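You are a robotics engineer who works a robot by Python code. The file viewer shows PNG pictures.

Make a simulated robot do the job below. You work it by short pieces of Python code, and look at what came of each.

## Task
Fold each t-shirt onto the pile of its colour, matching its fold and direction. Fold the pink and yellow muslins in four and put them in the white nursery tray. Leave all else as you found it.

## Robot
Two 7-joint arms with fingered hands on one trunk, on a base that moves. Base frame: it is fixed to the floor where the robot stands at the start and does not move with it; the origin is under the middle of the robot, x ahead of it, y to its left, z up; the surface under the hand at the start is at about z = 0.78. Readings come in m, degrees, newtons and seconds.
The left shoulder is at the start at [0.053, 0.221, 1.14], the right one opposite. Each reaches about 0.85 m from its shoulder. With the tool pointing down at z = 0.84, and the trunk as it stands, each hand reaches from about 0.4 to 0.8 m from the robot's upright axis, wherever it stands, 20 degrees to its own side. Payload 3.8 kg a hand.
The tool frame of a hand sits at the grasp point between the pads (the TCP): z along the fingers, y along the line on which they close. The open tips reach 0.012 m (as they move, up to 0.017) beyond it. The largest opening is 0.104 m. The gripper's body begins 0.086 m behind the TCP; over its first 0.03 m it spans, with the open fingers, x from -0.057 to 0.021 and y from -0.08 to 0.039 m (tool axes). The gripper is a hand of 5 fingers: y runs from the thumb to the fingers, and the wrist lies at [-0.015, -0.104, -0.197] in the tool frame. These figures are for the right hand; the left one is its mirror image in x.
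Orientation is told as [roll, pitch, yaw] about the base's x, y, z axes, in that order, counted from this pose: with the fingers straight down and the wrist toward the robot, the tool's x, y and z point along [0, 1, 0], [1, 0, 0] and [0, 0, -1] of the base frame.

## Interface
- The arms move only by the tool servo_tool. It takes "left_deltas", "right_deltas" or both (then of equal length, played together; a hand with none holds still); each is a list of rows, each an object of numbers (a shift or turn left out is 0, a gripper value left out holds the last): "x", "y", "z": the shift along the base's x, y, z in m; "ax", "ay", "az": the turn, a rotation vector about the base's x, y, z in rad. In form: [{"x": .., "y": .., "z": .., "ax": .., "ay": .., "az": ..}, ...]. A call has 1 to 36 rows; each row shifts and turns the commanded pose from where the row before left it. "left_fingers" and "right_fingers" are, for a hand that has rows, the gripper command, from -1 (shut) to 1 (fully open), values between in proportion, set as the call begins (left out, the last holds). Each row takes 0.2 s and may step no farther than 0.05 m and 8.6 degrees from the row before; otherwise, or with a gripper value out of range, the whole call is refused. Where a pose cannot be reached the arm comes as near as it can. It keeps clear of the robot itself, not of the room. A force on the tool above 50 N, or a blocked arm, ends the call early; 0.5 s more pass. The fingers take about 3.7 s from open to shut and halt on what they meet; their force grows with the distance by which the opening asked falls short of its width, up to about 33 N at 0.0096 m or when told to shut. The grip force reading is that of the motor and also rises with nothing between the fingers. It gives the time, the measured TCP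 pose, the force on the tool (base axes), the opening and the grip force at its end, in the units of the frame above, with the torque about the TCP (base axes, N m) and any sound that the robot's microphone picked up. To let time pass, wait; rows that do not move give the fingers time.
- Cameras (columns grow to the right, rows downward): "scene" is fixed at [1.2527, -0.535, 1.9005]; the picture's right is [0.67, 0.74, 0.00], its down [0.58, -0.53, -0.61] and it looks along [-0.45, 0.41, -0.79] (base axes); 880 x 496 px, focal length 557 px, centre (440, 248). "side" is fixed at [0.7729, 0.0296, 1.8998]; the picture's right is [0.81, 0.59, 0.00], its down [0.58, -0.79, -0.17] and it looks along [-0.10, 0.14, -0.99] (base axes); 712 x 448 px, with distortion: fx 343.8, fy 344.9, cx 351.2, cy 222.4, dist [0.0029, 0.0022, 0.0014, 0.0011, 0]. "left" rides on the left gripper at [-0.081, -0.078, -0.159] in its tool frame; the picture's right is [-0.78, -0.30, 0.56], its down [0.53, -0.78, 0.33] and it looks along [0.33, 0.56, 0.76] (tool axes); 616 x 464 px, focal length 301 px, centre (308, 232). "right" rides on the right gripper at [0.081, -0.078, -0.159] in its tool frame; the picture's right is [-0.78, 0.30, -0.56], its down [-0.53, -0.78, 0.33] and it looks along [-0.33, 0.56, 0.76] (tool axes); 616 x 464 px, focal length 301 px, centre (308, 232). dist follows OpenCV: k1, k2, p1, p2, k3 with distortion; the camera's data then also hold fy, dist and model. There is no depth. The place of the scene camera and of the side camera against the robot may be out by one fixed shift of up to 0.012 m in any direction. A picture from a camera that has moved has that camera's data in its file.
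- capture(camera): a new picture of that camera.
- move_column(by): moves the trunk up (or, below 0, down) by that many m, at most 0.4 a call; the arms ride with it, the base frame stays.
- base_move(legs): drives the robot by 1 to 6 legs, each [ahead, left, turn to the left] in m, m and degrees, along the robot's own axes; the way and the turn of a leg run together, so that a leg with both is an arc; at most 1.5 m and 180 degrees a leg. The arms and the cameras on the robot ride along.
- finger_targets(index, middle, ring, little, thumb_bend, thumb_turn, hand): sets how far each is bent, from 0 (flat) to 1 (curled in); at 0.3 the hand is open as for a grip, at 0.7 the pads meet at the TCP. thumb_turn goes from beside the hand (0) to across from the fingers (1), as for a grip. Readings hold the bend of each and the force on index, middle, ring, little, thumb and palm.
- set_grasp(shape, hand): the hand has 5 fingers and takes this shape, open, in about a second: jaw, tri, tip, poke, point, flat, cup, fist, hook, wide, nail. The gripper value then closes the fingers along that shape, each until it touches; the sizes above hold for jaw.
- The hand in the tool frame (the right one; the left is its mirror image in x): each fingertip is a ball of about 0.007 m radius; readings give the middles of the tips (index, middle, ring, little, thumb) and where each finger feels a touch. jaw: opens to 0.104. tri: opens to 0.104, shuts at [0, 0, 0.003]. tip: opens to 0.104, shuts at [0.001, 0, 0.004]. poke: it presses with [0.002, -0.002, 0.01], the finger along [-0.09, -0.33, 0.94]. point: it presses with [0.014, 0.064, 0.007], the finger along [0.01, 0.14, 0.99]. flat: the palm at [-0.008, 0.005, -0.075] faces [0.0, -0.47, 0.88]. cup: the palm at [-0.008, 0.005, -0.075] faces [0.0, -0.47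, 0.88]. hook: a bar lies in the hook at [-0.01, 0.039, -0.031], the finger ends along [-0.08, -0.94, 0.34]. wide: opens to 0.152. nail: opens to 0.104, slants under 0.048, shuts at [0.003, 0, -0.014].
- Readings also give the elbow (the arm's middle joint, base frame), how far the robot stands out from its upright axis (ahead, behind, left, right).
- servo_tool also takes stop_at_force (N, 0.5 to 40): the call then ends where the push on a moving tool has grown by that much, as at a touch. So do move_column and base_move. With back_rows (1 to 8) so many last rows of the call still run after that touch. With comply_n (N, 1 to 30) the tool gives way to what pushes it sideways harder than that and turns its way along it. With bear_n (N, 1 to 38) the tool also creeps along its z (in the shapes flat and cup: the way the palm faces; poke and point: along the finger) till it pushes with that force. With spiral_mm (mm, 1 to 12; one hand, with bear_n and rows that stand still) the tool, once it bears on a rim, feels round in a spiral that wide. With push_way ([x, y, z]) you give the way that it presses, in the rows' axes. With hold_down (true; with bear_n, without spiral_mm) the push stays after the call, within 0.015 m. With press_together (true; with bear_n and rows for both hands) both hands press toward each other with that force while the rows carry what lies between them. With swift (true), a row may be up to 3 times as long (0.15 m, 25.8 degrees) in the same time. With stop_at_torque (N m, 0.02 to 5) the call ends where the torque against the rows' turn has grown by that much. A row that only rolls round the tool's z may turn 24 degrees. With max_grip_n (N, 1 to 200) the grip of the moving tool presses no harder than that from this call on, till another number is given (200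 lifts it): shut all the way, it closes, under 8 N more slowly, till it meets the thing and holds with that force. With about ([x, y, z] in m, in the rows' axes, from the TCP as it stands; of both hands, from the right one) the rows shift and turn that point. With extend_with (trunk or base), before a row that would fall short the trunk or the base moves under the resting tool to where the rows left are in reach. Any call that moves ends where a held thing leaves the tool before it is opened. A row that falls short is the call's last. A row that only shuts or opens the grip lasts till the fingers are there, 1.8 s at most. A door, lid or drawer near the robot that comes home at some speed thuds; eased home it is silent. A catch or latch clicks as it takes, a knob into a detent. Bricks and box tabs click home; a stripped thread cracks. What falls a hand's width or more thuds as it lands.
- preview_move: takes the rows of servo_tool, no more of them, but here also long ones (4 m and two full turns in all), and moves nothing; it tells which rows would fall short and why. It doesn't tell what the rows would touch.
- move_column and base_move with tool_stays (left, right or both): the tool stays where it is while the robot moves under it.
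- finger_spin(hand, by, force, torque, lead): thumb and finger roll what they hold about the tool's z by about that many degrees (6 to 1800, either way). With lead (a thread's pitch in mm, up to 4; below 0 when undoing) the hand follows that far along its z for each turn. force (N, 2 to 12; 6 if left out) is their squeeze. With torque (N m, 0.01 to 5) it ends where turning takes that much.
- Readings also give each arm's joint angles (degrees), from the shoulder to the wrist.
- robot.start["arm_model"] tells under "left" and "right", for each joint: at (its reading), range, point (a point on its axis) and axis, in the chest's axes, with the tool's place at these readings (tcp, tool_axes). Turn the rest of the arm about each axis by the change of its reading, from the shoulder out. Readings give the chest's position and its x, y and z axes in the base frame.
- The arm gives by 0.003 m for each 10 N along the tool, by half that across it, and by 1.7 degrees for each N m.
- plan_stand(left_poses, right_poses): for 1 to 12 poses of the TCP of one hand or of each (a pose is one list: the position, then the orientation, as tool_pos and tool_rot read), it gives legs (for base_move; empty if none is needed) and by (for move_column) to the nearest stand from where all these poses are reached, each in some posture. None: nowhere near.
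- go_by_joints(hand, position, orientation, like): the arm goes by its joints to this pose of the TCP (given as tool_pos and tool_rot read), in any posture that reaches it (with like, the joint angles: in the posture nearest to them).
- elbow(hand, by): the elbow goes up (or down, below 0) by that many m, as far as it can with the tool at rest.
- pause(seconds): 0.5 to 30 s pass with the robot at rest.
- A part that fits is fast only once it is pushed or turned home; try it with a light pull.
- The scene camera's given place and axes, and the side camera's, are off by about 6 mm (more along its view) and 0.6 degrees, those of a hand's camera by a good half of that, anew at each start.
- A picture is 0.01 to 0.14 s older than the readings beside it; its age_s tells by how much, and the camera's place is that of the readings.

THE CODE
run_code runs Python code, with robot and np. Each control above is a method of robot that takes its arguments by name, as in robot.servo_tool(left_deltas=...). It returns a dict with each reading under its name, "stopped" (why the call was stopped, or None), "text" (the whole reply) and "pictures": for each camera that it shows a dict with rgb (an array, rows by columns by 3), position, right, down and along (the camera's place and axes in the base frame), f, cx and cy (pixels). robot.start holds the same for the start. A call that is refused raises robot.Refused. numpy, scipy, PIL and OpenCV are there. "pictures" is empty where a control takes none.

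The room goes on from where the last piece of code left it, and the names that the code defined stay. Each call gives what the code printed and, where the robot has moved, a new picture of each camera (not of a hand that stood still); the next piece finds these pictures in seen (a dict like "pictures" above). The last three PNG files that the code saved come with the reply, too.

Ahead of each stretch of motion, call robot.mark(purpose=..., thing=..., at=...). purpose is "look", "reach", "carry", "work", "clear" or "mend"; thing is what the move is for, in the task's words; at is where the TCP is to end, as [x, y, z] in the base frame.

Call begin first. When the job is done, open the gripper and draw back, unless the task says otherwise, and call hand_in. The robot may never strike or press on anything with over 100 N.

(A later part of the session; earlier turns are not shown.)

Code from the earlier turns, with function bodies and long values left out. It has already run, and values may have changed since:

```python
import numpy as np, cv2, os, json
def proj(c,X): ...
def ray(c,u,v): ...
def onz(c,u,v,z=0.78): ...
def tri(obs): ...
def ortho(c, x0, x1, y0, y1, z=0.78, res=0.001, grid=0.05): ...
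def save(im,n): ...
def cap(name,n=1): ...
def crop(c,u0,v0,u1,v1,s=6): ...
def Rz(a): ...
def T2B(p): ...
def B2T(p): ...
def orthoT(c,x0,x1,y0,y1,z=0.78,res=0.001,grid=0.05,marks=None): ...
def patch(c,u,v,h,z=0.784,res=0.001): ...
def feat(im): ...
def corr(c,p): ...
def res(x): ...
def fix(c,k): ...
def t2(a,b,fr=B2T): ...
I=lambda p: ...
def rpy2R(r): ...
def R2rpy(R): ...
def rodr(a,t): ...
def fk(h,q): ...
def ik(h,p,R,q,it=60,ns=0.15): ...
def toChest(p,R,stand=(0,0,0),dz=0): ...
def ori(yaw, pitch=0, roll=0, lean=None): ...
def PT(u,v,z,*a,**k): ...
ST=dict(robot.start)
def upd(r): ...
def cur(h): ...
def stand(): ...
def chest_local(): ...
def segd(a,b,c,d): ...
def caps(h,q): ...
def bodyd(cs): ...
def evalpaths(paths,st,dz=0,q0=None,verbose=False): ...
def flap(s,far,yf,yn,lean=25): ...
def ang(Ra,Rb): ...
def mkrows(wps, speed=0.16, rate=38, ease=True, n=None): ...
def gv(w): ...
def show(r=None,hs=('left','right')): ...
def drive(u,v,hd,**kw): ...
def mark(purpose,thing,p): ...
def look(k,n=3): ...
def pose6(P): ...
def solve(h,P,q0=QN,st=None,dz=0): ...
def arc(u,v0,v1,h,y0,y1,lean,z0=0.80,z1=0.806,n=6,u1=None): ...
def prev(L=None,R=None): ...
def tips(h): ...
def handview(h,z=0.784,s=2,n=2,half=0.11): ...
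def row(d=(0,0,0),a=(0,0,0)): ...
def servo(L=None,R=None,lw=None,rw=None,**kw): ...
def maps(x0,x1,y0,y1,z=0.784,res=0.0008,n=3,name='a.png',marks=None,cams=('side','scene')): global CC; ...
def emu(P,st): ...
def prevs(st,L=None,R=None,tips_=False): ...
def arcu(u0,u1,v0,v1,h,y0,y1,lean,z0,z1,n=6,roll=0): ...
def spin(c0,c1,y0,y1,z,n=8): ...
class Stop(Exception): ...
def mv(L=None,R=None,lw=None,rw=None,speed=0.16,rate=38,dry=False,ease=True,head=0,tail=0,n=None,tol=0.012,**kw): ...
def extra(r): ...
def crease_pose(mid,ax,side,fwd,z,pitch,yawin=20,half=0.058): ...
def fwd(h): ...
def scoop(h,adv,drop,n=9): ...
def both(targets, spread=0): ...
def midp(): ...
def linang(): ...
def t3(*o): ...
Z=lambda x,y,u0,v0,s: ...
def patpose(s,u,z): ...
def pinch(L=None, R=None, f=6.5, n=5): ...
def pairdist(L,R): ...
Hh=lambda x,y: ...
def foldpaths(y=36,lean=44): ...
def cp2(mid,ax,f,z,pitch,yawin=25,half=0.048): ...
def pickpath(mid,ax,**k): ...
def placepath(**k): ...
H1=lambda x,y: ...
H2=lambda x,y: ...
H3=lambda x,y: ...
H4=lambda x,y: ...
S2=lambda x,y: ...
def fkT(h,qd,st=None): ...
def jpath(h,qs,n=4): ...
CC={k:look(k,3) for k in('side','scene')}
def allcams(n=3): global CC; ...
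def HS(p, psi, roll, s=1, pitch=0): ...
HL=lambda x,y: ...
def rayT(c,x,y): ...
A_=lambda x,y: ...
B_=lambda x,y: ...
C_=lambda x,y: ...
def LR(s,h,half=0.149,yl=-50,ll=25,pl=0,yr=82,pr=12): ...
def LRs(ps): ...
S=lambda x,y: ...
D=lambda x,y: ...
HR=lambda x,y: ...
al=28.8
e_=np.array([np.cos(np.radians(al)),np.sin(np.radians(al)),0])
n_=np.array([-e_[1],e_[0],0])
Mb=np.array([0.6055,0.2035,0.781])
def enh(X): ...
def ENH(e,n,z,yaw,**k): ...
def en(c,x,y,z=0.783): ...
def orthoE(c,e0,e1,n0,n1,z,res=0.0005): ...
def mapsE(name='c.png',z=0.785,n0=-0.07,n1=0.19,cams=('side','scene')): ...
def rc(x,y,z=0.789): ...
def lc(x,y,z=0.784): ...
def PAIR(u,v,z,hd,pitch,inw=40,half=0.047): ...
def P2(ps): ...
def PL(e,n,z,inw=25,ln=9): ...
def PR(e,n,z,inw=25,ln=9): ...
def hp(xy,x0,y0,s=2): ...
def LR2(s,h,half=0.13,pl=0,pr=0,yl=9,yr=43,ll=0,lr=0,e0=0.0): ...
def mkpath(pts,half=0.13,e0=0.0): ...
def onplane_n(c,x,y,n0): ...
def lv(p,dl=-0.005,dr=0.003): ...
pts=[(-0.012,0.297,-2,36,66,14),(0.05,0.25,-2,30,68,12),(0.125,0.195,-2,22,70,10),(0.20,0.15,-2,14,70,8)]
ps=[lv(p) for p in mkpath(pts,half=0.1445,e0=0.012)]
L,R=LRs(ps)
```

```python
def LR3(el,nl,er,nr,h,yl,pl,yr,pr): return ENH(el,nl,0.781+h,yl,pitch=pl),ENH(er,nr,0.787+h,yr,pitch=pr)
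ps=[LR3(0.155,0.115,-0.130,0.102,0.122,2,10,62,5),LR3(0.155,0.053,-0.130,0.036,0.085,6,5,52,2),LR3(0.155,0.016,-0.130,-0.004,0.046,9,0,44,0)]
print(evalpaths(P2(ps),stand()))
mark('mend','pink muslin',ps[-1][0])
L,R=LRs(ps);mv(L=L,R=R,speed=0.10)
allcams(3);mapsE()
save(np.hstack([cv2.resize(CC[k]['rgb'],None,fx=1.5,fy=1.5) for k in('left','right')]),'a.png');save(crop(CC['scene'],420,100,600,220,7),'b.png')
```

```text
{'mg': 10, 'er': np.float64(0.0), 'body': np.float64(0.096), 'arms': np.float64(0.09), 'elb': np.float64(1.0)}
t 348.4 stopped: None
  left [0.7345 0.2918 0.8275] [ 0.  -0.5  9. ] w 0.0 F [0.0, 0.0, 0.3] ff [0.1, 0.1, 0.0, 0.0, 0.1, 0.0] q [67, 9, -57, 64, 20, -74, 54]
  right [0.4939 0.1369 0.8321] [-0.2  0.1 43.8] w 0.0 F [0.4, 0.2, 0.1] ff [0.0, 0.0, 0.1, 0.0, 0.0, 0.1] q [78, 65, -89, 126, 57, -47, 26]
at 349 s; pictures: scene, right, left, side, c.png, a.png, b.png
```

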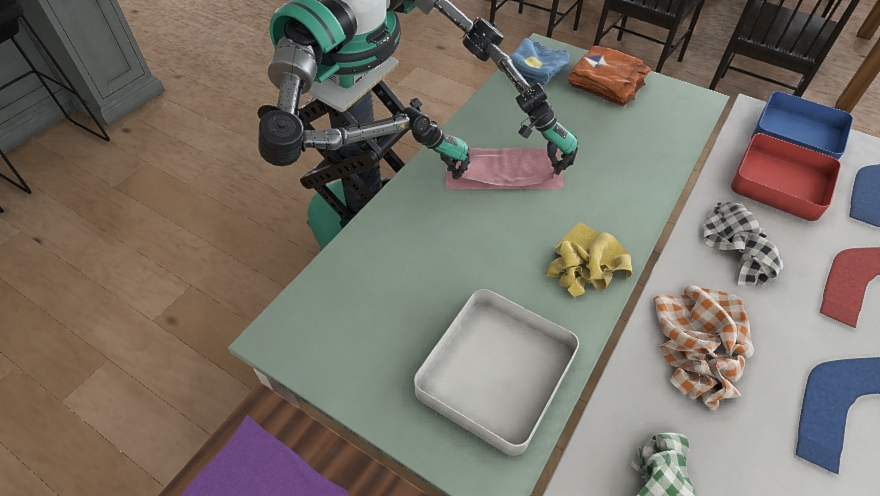

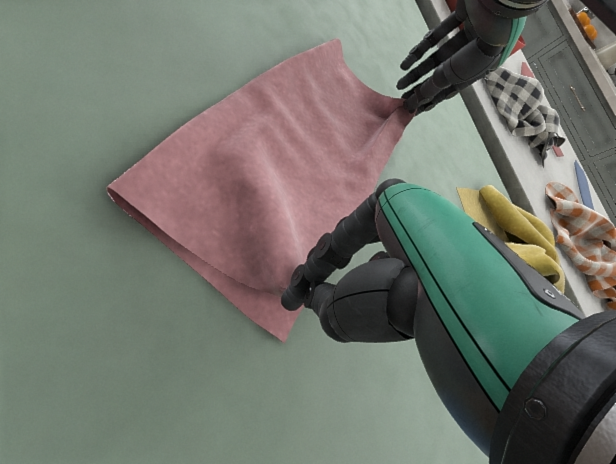

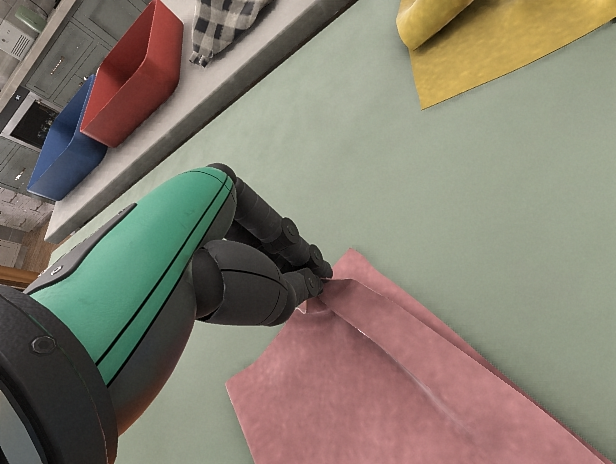

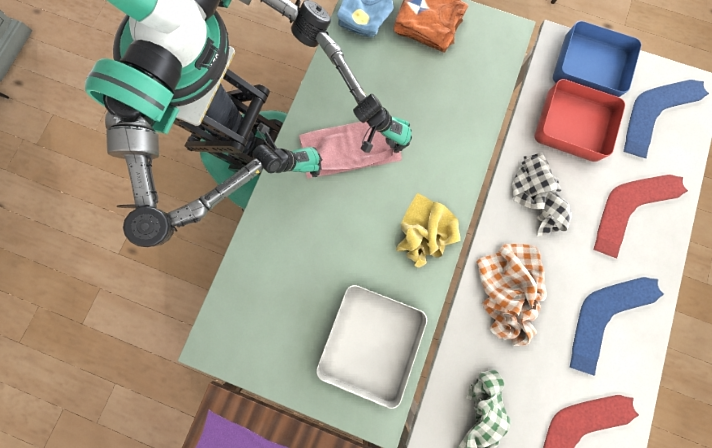

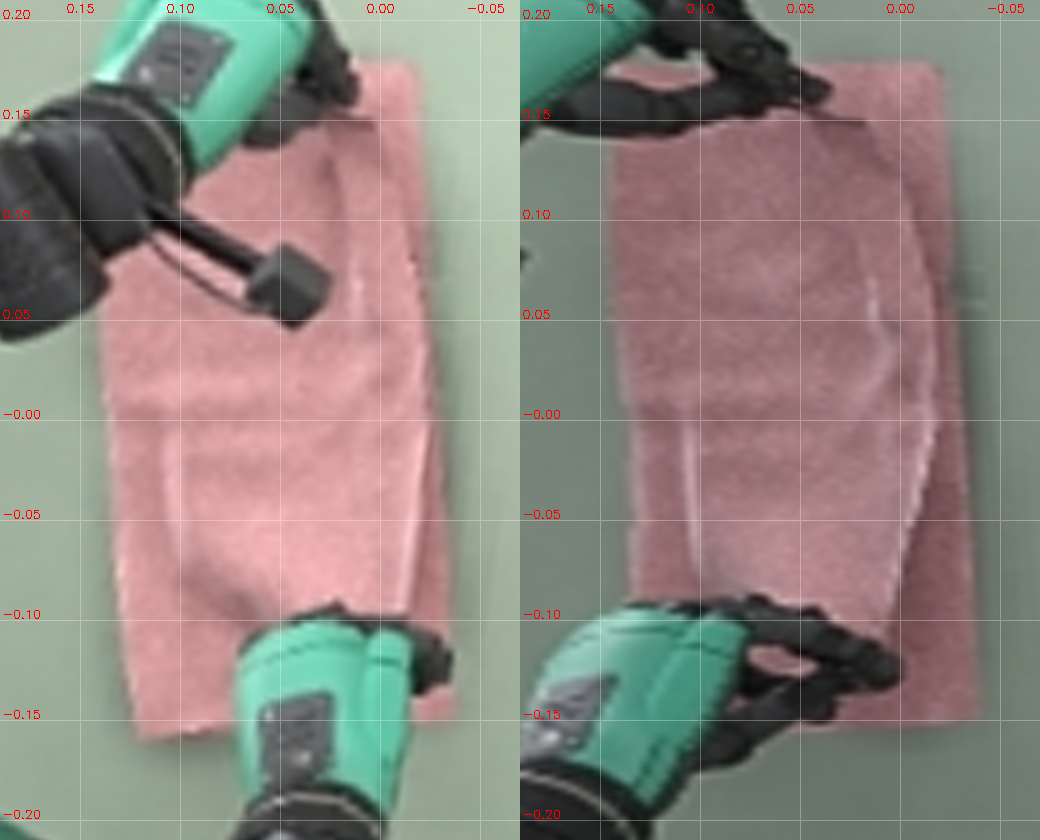

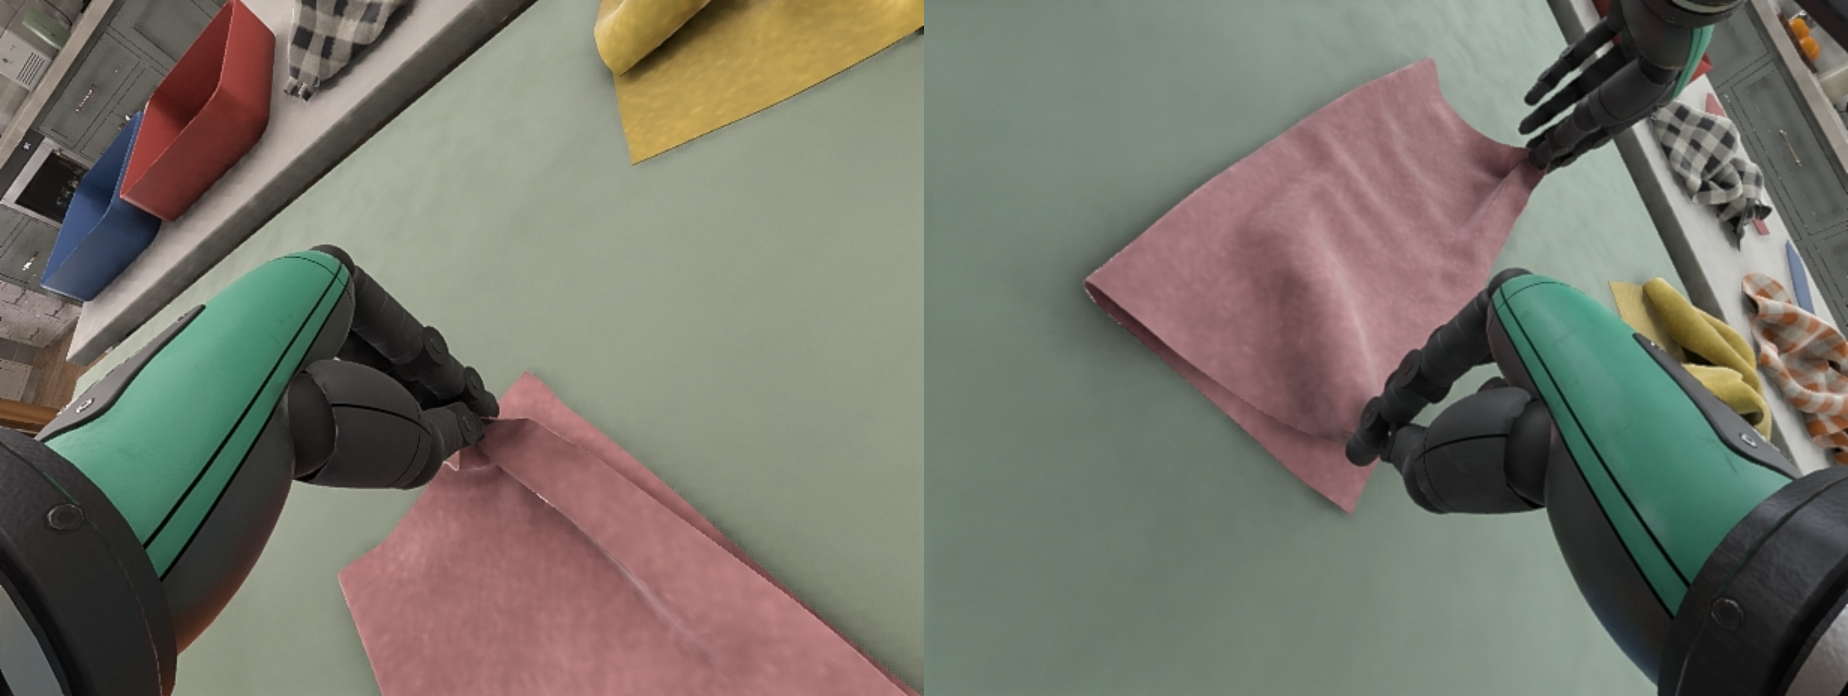

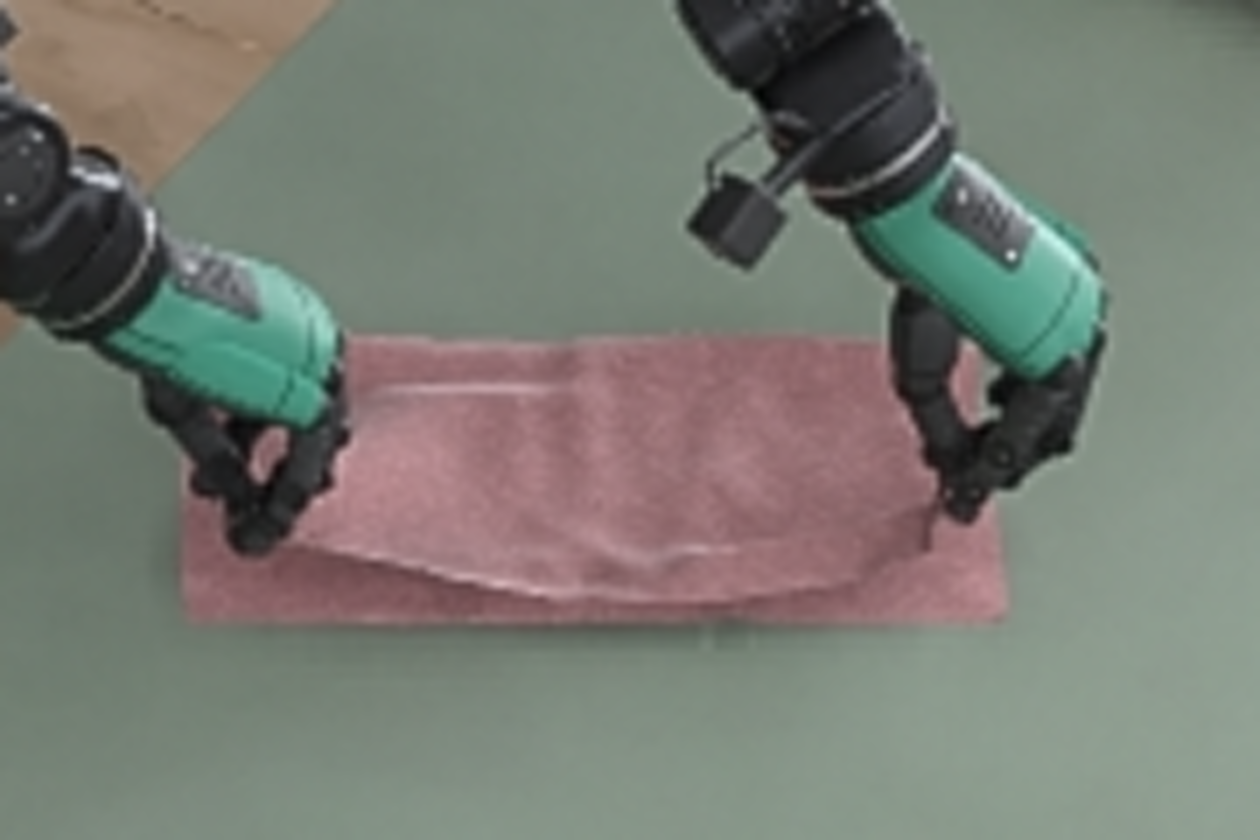

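```python
print(ST['right_fingertips'],ST['left_fingertips'])
p=LR3(0.156,0.010,-0.132,-0.011,0.019,9,0,44,0)
mv(L=[p[0]],R=[p[1]],speed=0.06)
mark('clear','pink muslin',p[0])
# the finger on the inner side stays put, the outer one opens away
servo([row(fwd('left')*0.015/5)]*5+[row()],[row(-fwd('right')*0.015/5)]*5+[row()],lw=0.034,rw=0.034)
allcams(3);mapsE()
save(np.hstack([crop(CC['left'],215,160,515,420,3),crop(CC['right'],135,160,435,420,3)]),'a.png');save(crop(CC['scene'],420,100,600,220,7),'b.png')
```

```text
[[0.0043, -0.0078, -0.0011], [-0.0059, 0.0108, 0.0068], [-0.0269, -0.0001, 0.0], [-0.0422, 0.001, -0.0122], [-0.0055, 0.0045, -0.0008]] [[-0.0068, 0.0033, 0.0036], [0.011, 0.0009, 0.0041], [0.0281, -0.0014, 0.0001], [0.0427, 0.0019, -0.0124], [0.0009, -0.0009, 0.0017]]
t 349.8 stopped: None
  left [0.7373 0.2871 0.7995] [0.2 0.1 9. ] w 0.0 F [-0.1, -0.1, 0.3] ff [0.0, 0.0, 0.0, 0.1, 0.0, 0.0] q [66, 7, -57, 59, 19, -71, 54]
  right [0.4949 0.1303 0.8068] [-0.3  0.  43.8] w 0.0 F [0.1, 0.4, 0.1] ff [0.0, 0.0, 0.1, 0.0, 0.1, 0.0] q [75, 65, -90, 124, 54, -44, 26]
t 351.7 stopped: None
  left [0.7523 0.2896 0.7998] [0.  0.5 9. ] w 0.0353 F [0.6, 0.3, 0.5] ff [0.0, 0.1, 0.0, 0.0, 0.0, 0.0] q [68, 4, -57, 52, 20, -68, 52]
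  right [0.4839 0.1198 0.8067] [-0.3  0.1 43.8] w 0.0322 F [0.2, 0.3, 0.1] ff [0.0, 0.0, 0.0, 0.0, 0.0, 0.1] q [74, 68, -90, 127, 54, -43, 25]
at 352 s; pictures: scene, right, left, side, c.png, a.png, b.png
```

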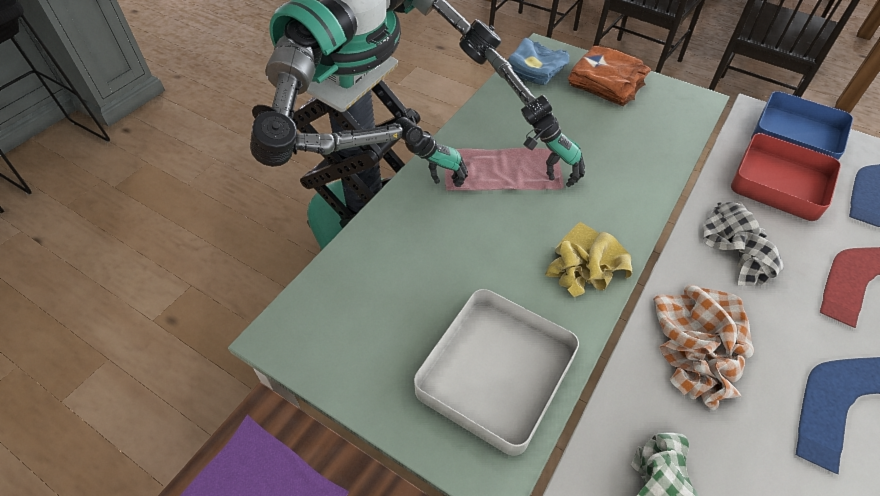

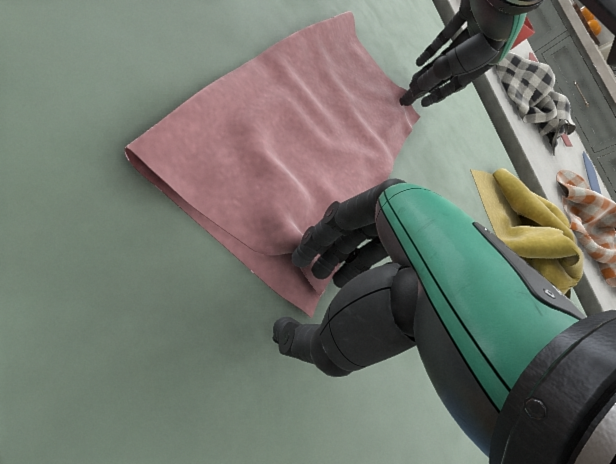

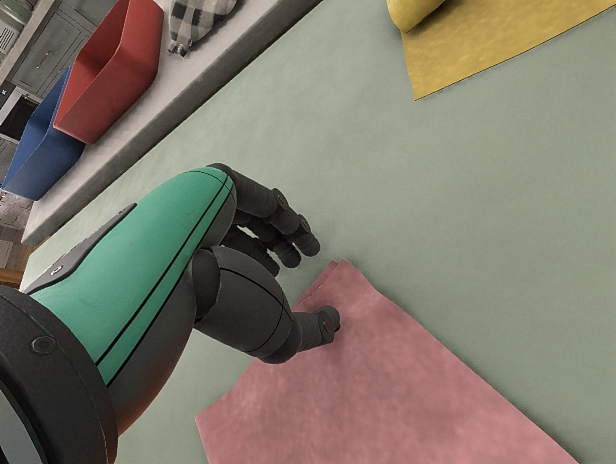

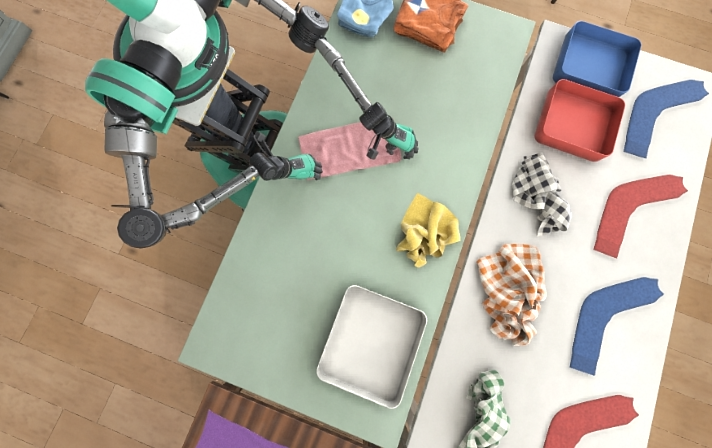

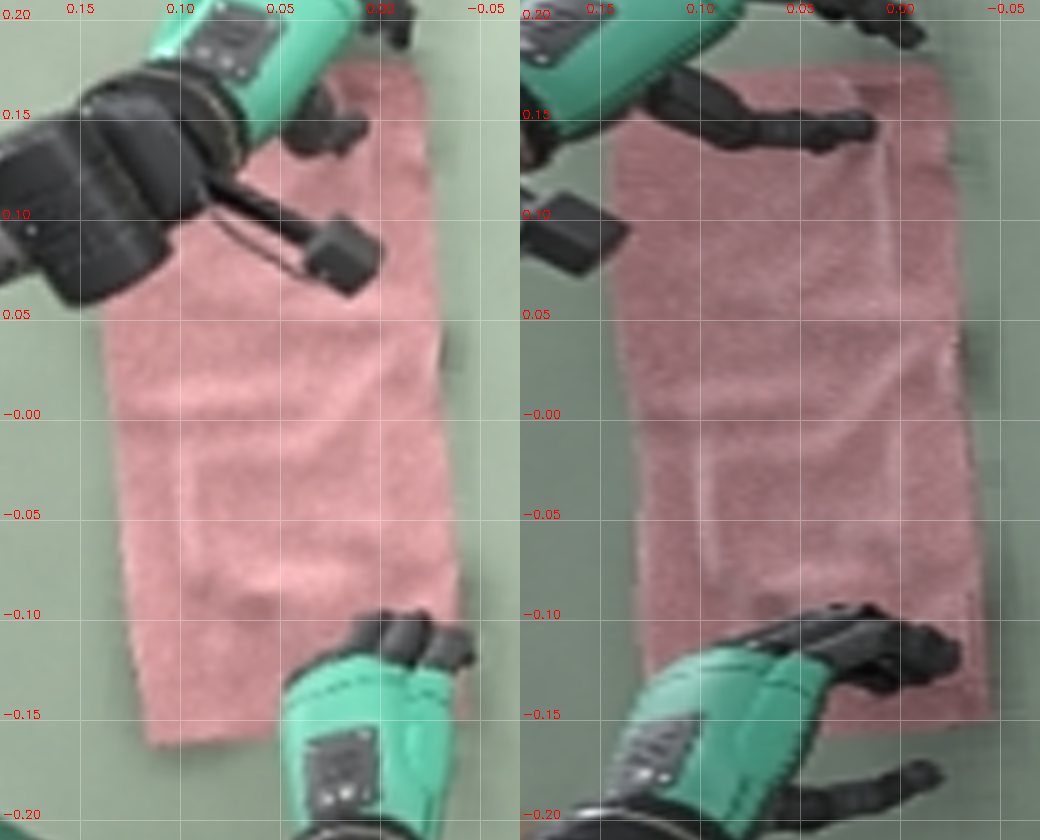

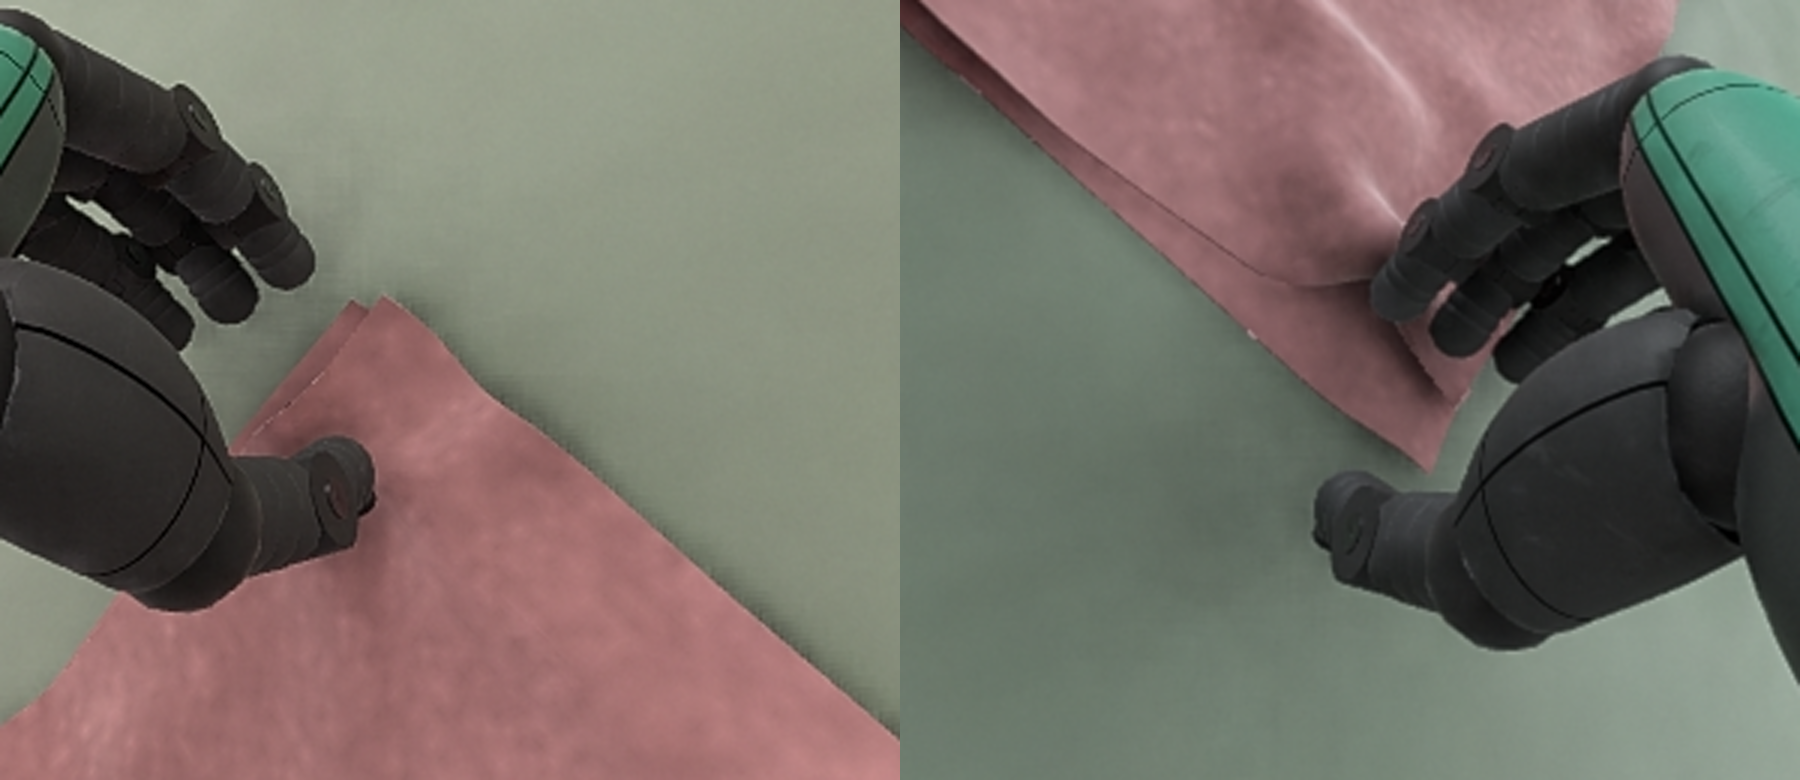

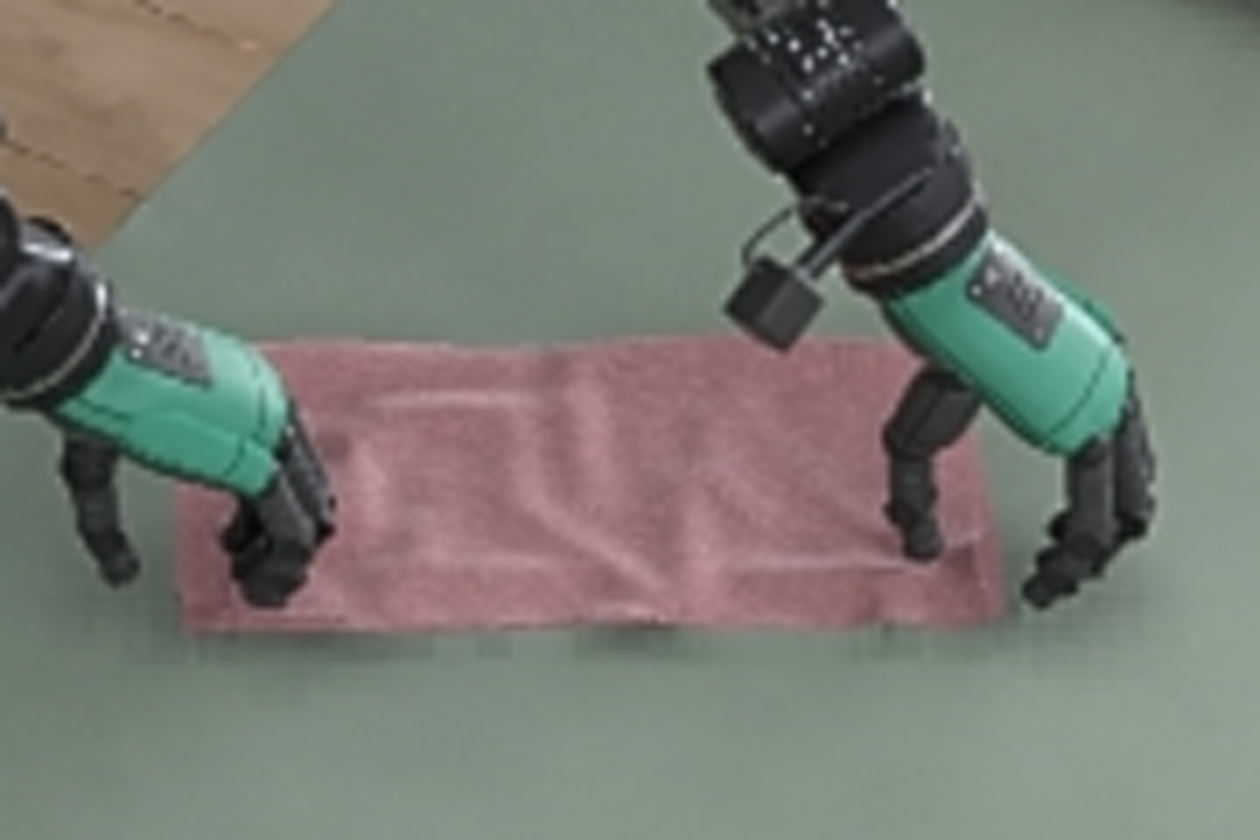

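```python
Mb_old,al_old,e_old,n_old=Mb.copy(),al,e_.copy(),n_.copy()
Mb=Mb_old+0.0115*e_old-0.029*n_old;al=32.7;e_=np.array([np.cos(np.radians(al)),np.sin(np.radians(al)),0]);n_=np.array([-e_[1],e_[0],0])
mapsE()
def PL(e,n,z,inw=25,ln=9,pitch=0): return ENH(e,n,z,al-inw,pitch=pitch,lean=(n_[0],n_[1],ln))
def PR(e,n,z,inw=25,ln=9,pitch=0): return ENH(e,n,z,al+inw,pitch=pitch,lean=(-n_[0],-n_[1],ln))
for a,b,c,d in[(16,14,16,14),(22,11,14,14),(24,10,12,14)]:
    ps=[(PL(0,0.135,0.83,a,b),PR(0.004,0.031,0.836,c,d)),(PL(0,0.135,0.792,a,b),PR(0.004,0.031,0.80,c,d)),(PL(0,0.131,0.792,a,b,4),PR(0.004,0.035,0.80,c,d,5))]
    print((a,b,c,d),evalpaths(P2(ps),stand(),verbose=True))
    prev(*LRs(ps))
```

```text
left [0.557 0.297 0.83 ] [ 43.  31. -57. 118.   9. -88.  82.] 0.0
left [0.557 0.297 0.792] [ 40.  31. -59. 114.   6. -83.  83.] 0.0
left [0.559 0.294 0.792] [ 39.  30. -60. 114.  -1. -83.  85.] 0.0
right [0.616 0.212 0.836] [ 73.  40. -76.  88.  88. -47.  -5.] 0.0
right [0.616 0.212 0.8  ] [ 69.  38. -75.  85.  86. -44.  -8.] 0.0
right [0.614 0.215 0.8  ] [ 65.  40. -73.  88.  85. -40.  -8.] 0.0
(16, 14, 16, 14) {'mg': 26, 'er': np.float64(0.0), 'body': np.float64(0.162), 'arms': np.float64(0.017), 'elb': np.float64(0.92)}
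every row is in reach
left fingertips at the last pose, as now bent (base frame): [[0.485, 0.438, 0.792], [0.477, 0.452, 0.789], [0.467, 0.466, 0.788], [0.459, 0.481, 0.797], [0.441, 0.416, 0.785]]
right fingertips at the last pose, as now bent (base frame): [[0.541, 0.394, 0.801], [0.556, 0.387, 0.797], [0.571, 0.38, 0.797], [0.587, 0.371, 0.805], [0.524, 0.348, 0.793]]
left [0.557 0.297 0.83 ] [ 46.  32. -58. 117.  12. -86.  77.] 0.0
left [0.557 0.297 0.792] [ 43.  32. -60. 114.   9. -81.  78.] 0.0
left [0.559 0.294 0.792] [ 42.  32. -62. 114.   3. -81.  80.] 0.0
right [0.616 0.212 0.836] [ 74.  40. -76.  89.  86. -46.  -1.] 0.0
right [0.616 0.212 0.8  ] [ 69.  38. -76.  86.  84. -44.  -4.] 0.0
right [0.614 0.215 0.8  ] [ 66.  41. -73.  89.  82. -39.  -4.] 0.0
(22, 11, 14, 14) {'mg': 27, 'er': np.float64(0.0), 'body': np.float64(0.168), 'arms': np.float64(0.017), 'elb': np.float64(0.93)}
every row is in reach
left fingertips at the last pose, as now bent (base frame): [[0.486, 0.435, 0.792], [0.479, 0.451, 0.789], [0.47, 0.466, 0.79], [0.465, 0.481, 0.8], [0.44, 0.419, 0.785]]
right fingertips at the last pose, as now bent (base frame): [[0.542, 0.394, 0.801], [0.557, 0.386, 0.797], [0.571, 0.379, 0.797], [0.587, 0.37, 0.805], [0.523, 0.349, 0.793]]
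left [0.557 0.297 0.83 ] [ 46.  33. -59. 117.  13. -86.  75.] 0.0
left [0.557 0.297 0.792] [ 44.  33. -61. 114.  10. -81.  76.] 0.0
left [0.559 0.294 0.792] [ 43.  32. -62. 114.   4. -80.  78.] 0.0
right [0.616 0.212 0.836] [ 74.  40. -77.  90.  84. -46.   3.] 0.0
right [0.616 0.212 0.8  ] [ 70.  39. -76.  87.  82. -44.  -0.] 0.0
right [0.614 0.215 0.8  ] [ 66.  41. -74.  90.  79. -39.   1.] 0.0
(24, 10, 12, 14) {'mg': 27, 'er': np.float64(0.0), 'body': np.float64(0.17), 'arms': np.float64(0.016), 'elb': np.float64(0.93)}
every row is in reach
left fingertips at the last pose, as now bent (base frame): [[0.486, 0.434, 0.792], [0.48, 0.45, 0.79], [0.472, 0.466, 0.791], [0.466, 0.48, 0.801], [0.439, 0.419, 0.785]]
right fingertips at the last pose, as now bent (base frame): [[0.543, 0.393, 0.801], [0.557, 0.385, 0.796], [0.572, 0.378, 0.797], [0.587, 0.368, 0.804], [0.523, 0.349, 0.793]]
at 352 s; pictures: scene, side, c.png
```

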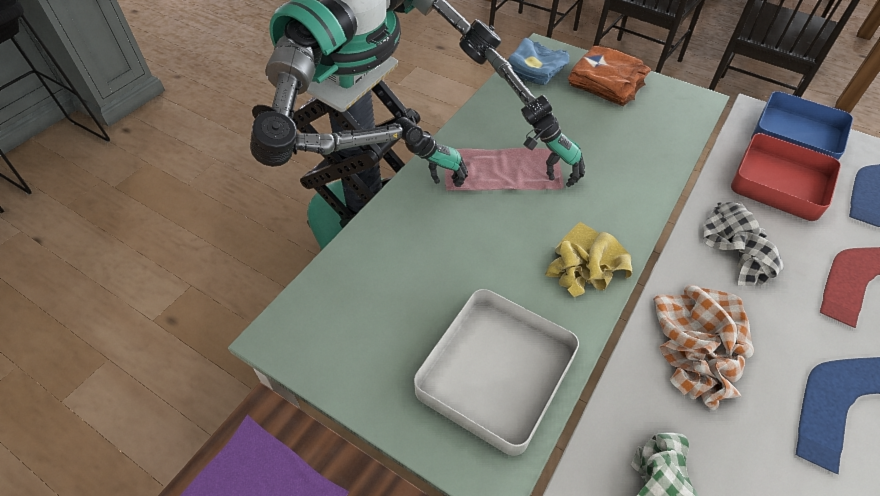

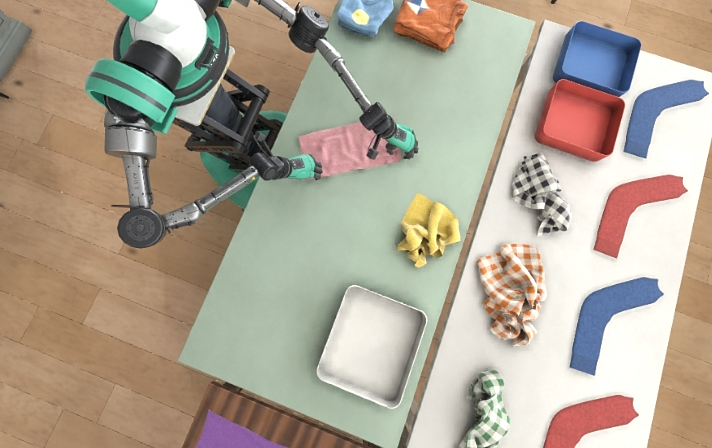

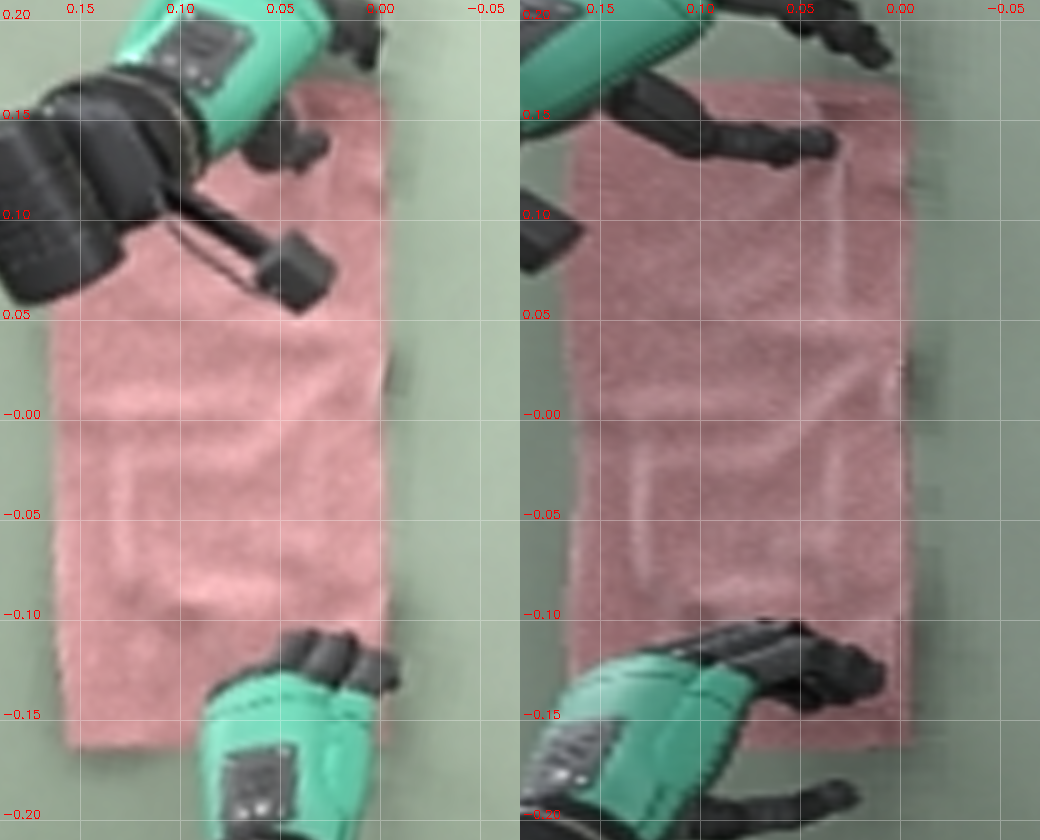

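```python
pl_,pr_=cur('left'),cur('right')
La=(pl_[0]+[0.002,0,0.028],pl_[1]);Ra=(pr_[0]+[-0.004,-0.003,0.028],pr_[1])
Lb=PL(0.075,0.115,0.845,20,9);Rb=PR(-0.075,0.018,0.848,14,9)
Lc=PL(0.002,0.133,0.816,16,14);Rc=PR(0.006,0.030,0.823,16,14)
print(evalpaths({'left':[La,Lb,Lc],'right':[Ra,Rb,Rc]},stand()))
mark('reach','pink muslin',Lc)
mv(L=[La,Lb,Lc],R=[Ra,Rb,Rc],lw=0.061,rw=0.061,speed=0.11)
allcams(2)
cl,iml=handview('left',s=2);cr,imr=handview('right',s=2,z=0.791)
save(np.hstack([iml[150:900,150:1050],imr[150:900,180:1080]]),'a.png');mapsE()
for h in('left','right'): print(h,[enh(t).tolist() for t in tips(h)])
```

```text
{'mg': 14, 'er': np.float64(0.0), 'body': np.float64(0.164), 'arms': np.float64(0.021), 'elb': np.float64(0.95)}
t 354.7 stopped: None
  left [0.5585 0.296  0.816 ] [-13.2  -4.1  17. ] w 0.0591 F [-0.1, 0.3, -0.1] ff [0.0, 0.1, 0.0, 0.1, 0.1, 0.0] q [42, 30, -57, 116, 7, -86, 82]
  right [0.6183 0.212  0.8227] [13.8 -4.  48.3] w 0.0616 F [0.1, -0.1, 0.1] ff [0.0, 0.0, 0.0, 0.0, 0.0, 0.0] q [78, 40, -84, 86, 93, -42, -7]
left [[0.034, 0.116, 0.036], [0.041, 0.133, 0.031], [0.046, 0.148, 0.032], [0.051, 0.165, 0.04], [-0.035, 0.143, 0.029]]
right [[0.041, 0.047, 0.043], [0.045, 0.031, 0.038], [0.051, 0.016, 0.038], [0.056, -0.002, 0.046], [-0.03, 0.02, 0.036]]
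at 355 s; pictures: scene, right, left, side, a.png, c.png
```

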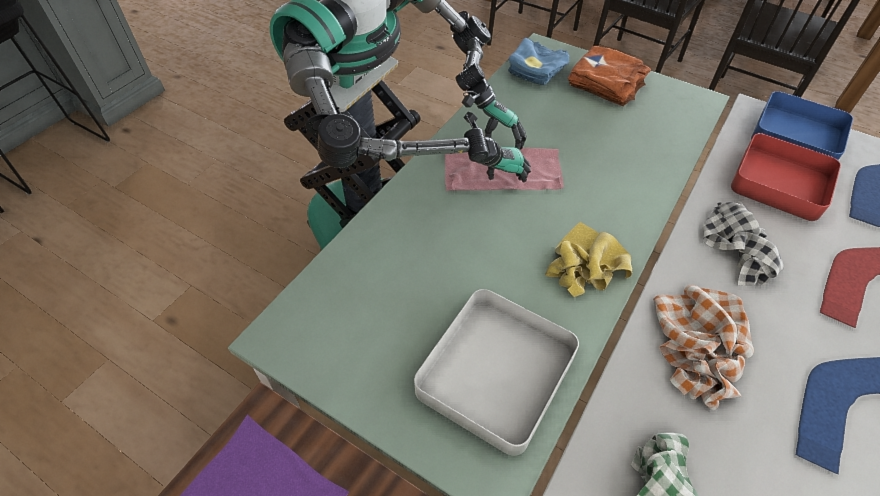

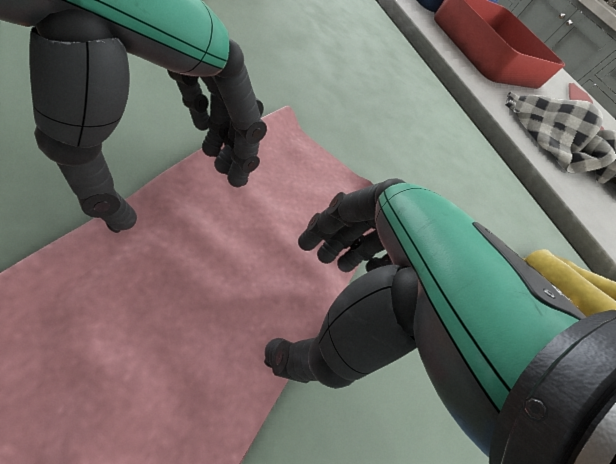

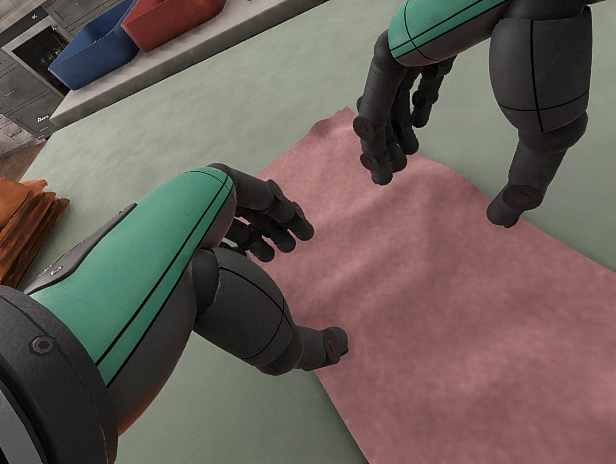

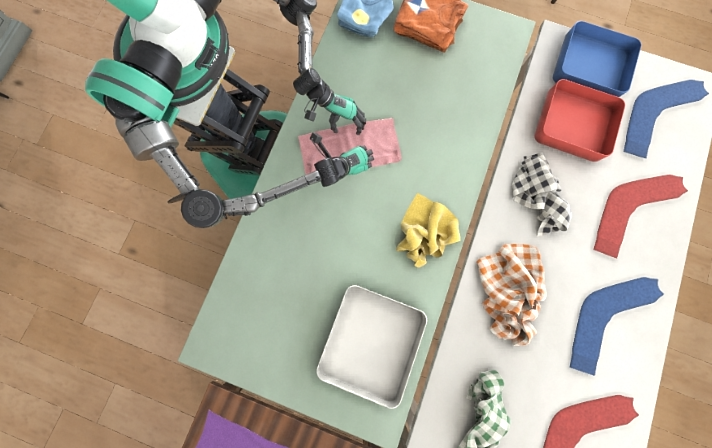

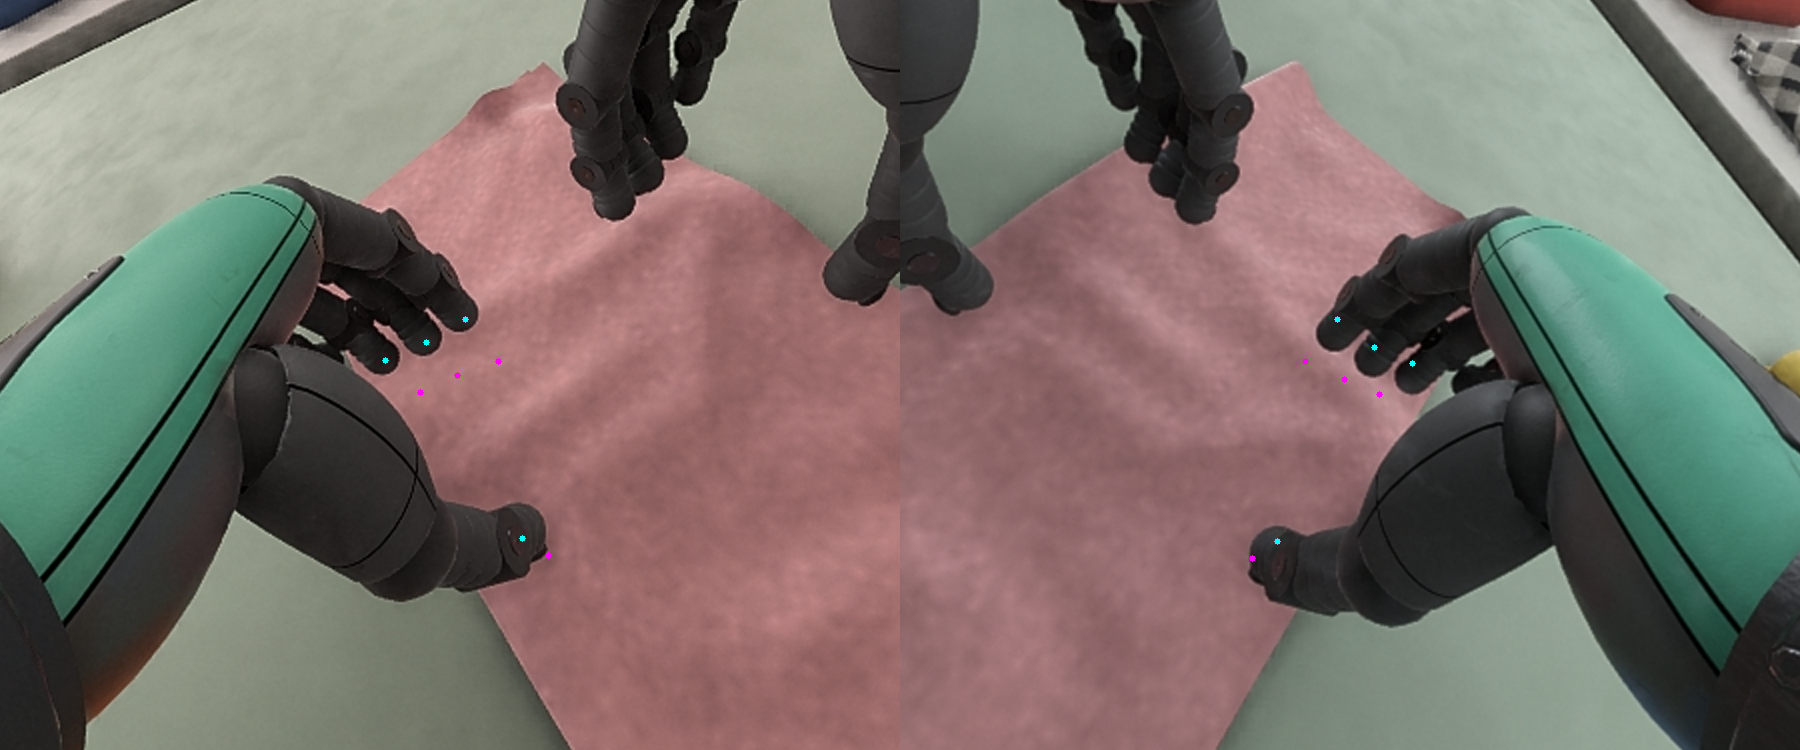

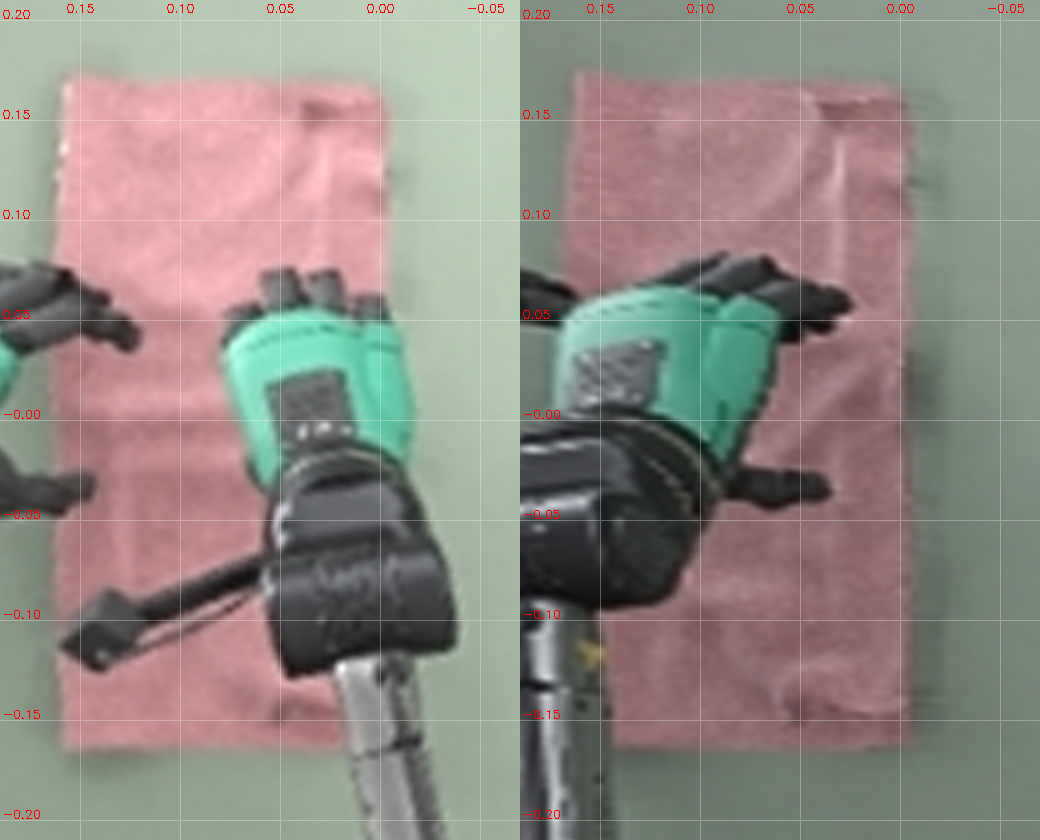

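```python
show()
mark('reach','pink muslin',PL(0.002,0.133,0.793,16,14))
dn=[row((0,0,-0.013)),row((0,0,-0.008)),row(),row()]
servo(dn,dn,bear_n=7.5)
K=10
def clrows(h,sgn,conv=0.004,pit=3.0):
    f=fwd(h);ax=np.cross(f,[0,0,1.]);ax/=np.linalg.norm(ax)
    return [row(sgn*n_*conv/K,ax*np.radians(pit)/K)]*K+[row()]*2
# check the sign of the pitch turn: fingers must swing ahead
h='left';f=fwd(h);ax=np.cross(f,[0,0,1.]);print('swing',(rodr(ax/np.linalg.norm(ax),0.05)@np.array([0,0,-1.]))@f)
assert (rodr(ax/np.linalg.norm(ax),0.05)@np.array([0,0,-1.]))@f>0
servo(clrows('left',-1),clrows('right',+1),lw=0,rw=0,bear_n=7.5)
allcams(2)
save(np.hstack([cv2.resize(CC['left']['rgb'],None,fx=2,fy=2)[150:900,150:1050],cv2.resize(CC['right']['rgb'],None,fx=2,fy=2)[150:900,180:1080]]),'a.png');mapsE()
print(ST['left_fingertips'],ST['right_fingertips'])
```

```text
left [0.5585 0.296  0.816 ] [-13.2  -4.1  17. ] w 0.0591 F [-0.1, 0.3, -0.1] ff [0.0, 0.1, 0.0, 0.1, 0.1, 0.0] q [42, 30, -57, 116, 7, -86, 82]
  right [0.6183 0.212  0.8227] [13.8 -4.  48.3] w 0.0616 F [0.1, -0.1, 0.1] ff [0.0, 0.0, 0.0, 0.0, 0.0, 0.0] q [78, 40, -84, 86, 93, -42, -7]
t 355.9 stopped: None
  left [0.5587 0.295  0.7933] [-13.7  -3.7  17.2] w 0.0585 F [-0.6, 1.6, 9.4] ff [0.0, 0.0, 0.0, 0.0, 1.2, 0.1] q [40, 30, -58, 114, 6, -83, 83]
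  right [0.6181 0.2139 0.8005] [13.6 -3.8 48.4] w 0.0608 F [1.9, -0.5, 10.0] ff [0.0, 0.0, 0.0, 0.1, 4.5, 0.0] q [76, 38, -84, 84, 92, -40, -8]
swing 0.04997916927067834
t 358.8 stopped: None
  left [0.5616 0.2913 0.7935] [-13.7  -7.1  17.2] w 0.0 F [1.3, 0.3, 7.3] ff [0.0, 0.0, 0.2, 0.1, 0.1, 0.0] q [40, 30, -59, 114, 1, -82, 84]
  right [0.6163 0.2184 0.8023] [13.6 -7.4 48.6] w 0.0 F [0.2, 0.8, 8.3] ff [0.0, 0.0, 0.0, 0.0, 0.0, 0.0] q [74, 40, -83, 86, 92, -37, -10]
[[-0.0054, 0.0006, 0.0032], [0.0109, -0.0005, 0.0035], [0.0283, 0.0003, 0.0004], [0.0425, 0.0011, -0.0115], [-0.0016, -0.0135, 0.0042]] [[0.0057, 0.0036, 0.0037], [-0.0106, 0.0011, 0.0057], [-0.0271, 0.0, -0.0001], [-0.0431, 0.0027, -0.0119], [0.0011, -0.0136, 0.0048]]
at 359 s; pictures: scene, right, left, side, a.png, c.png
```

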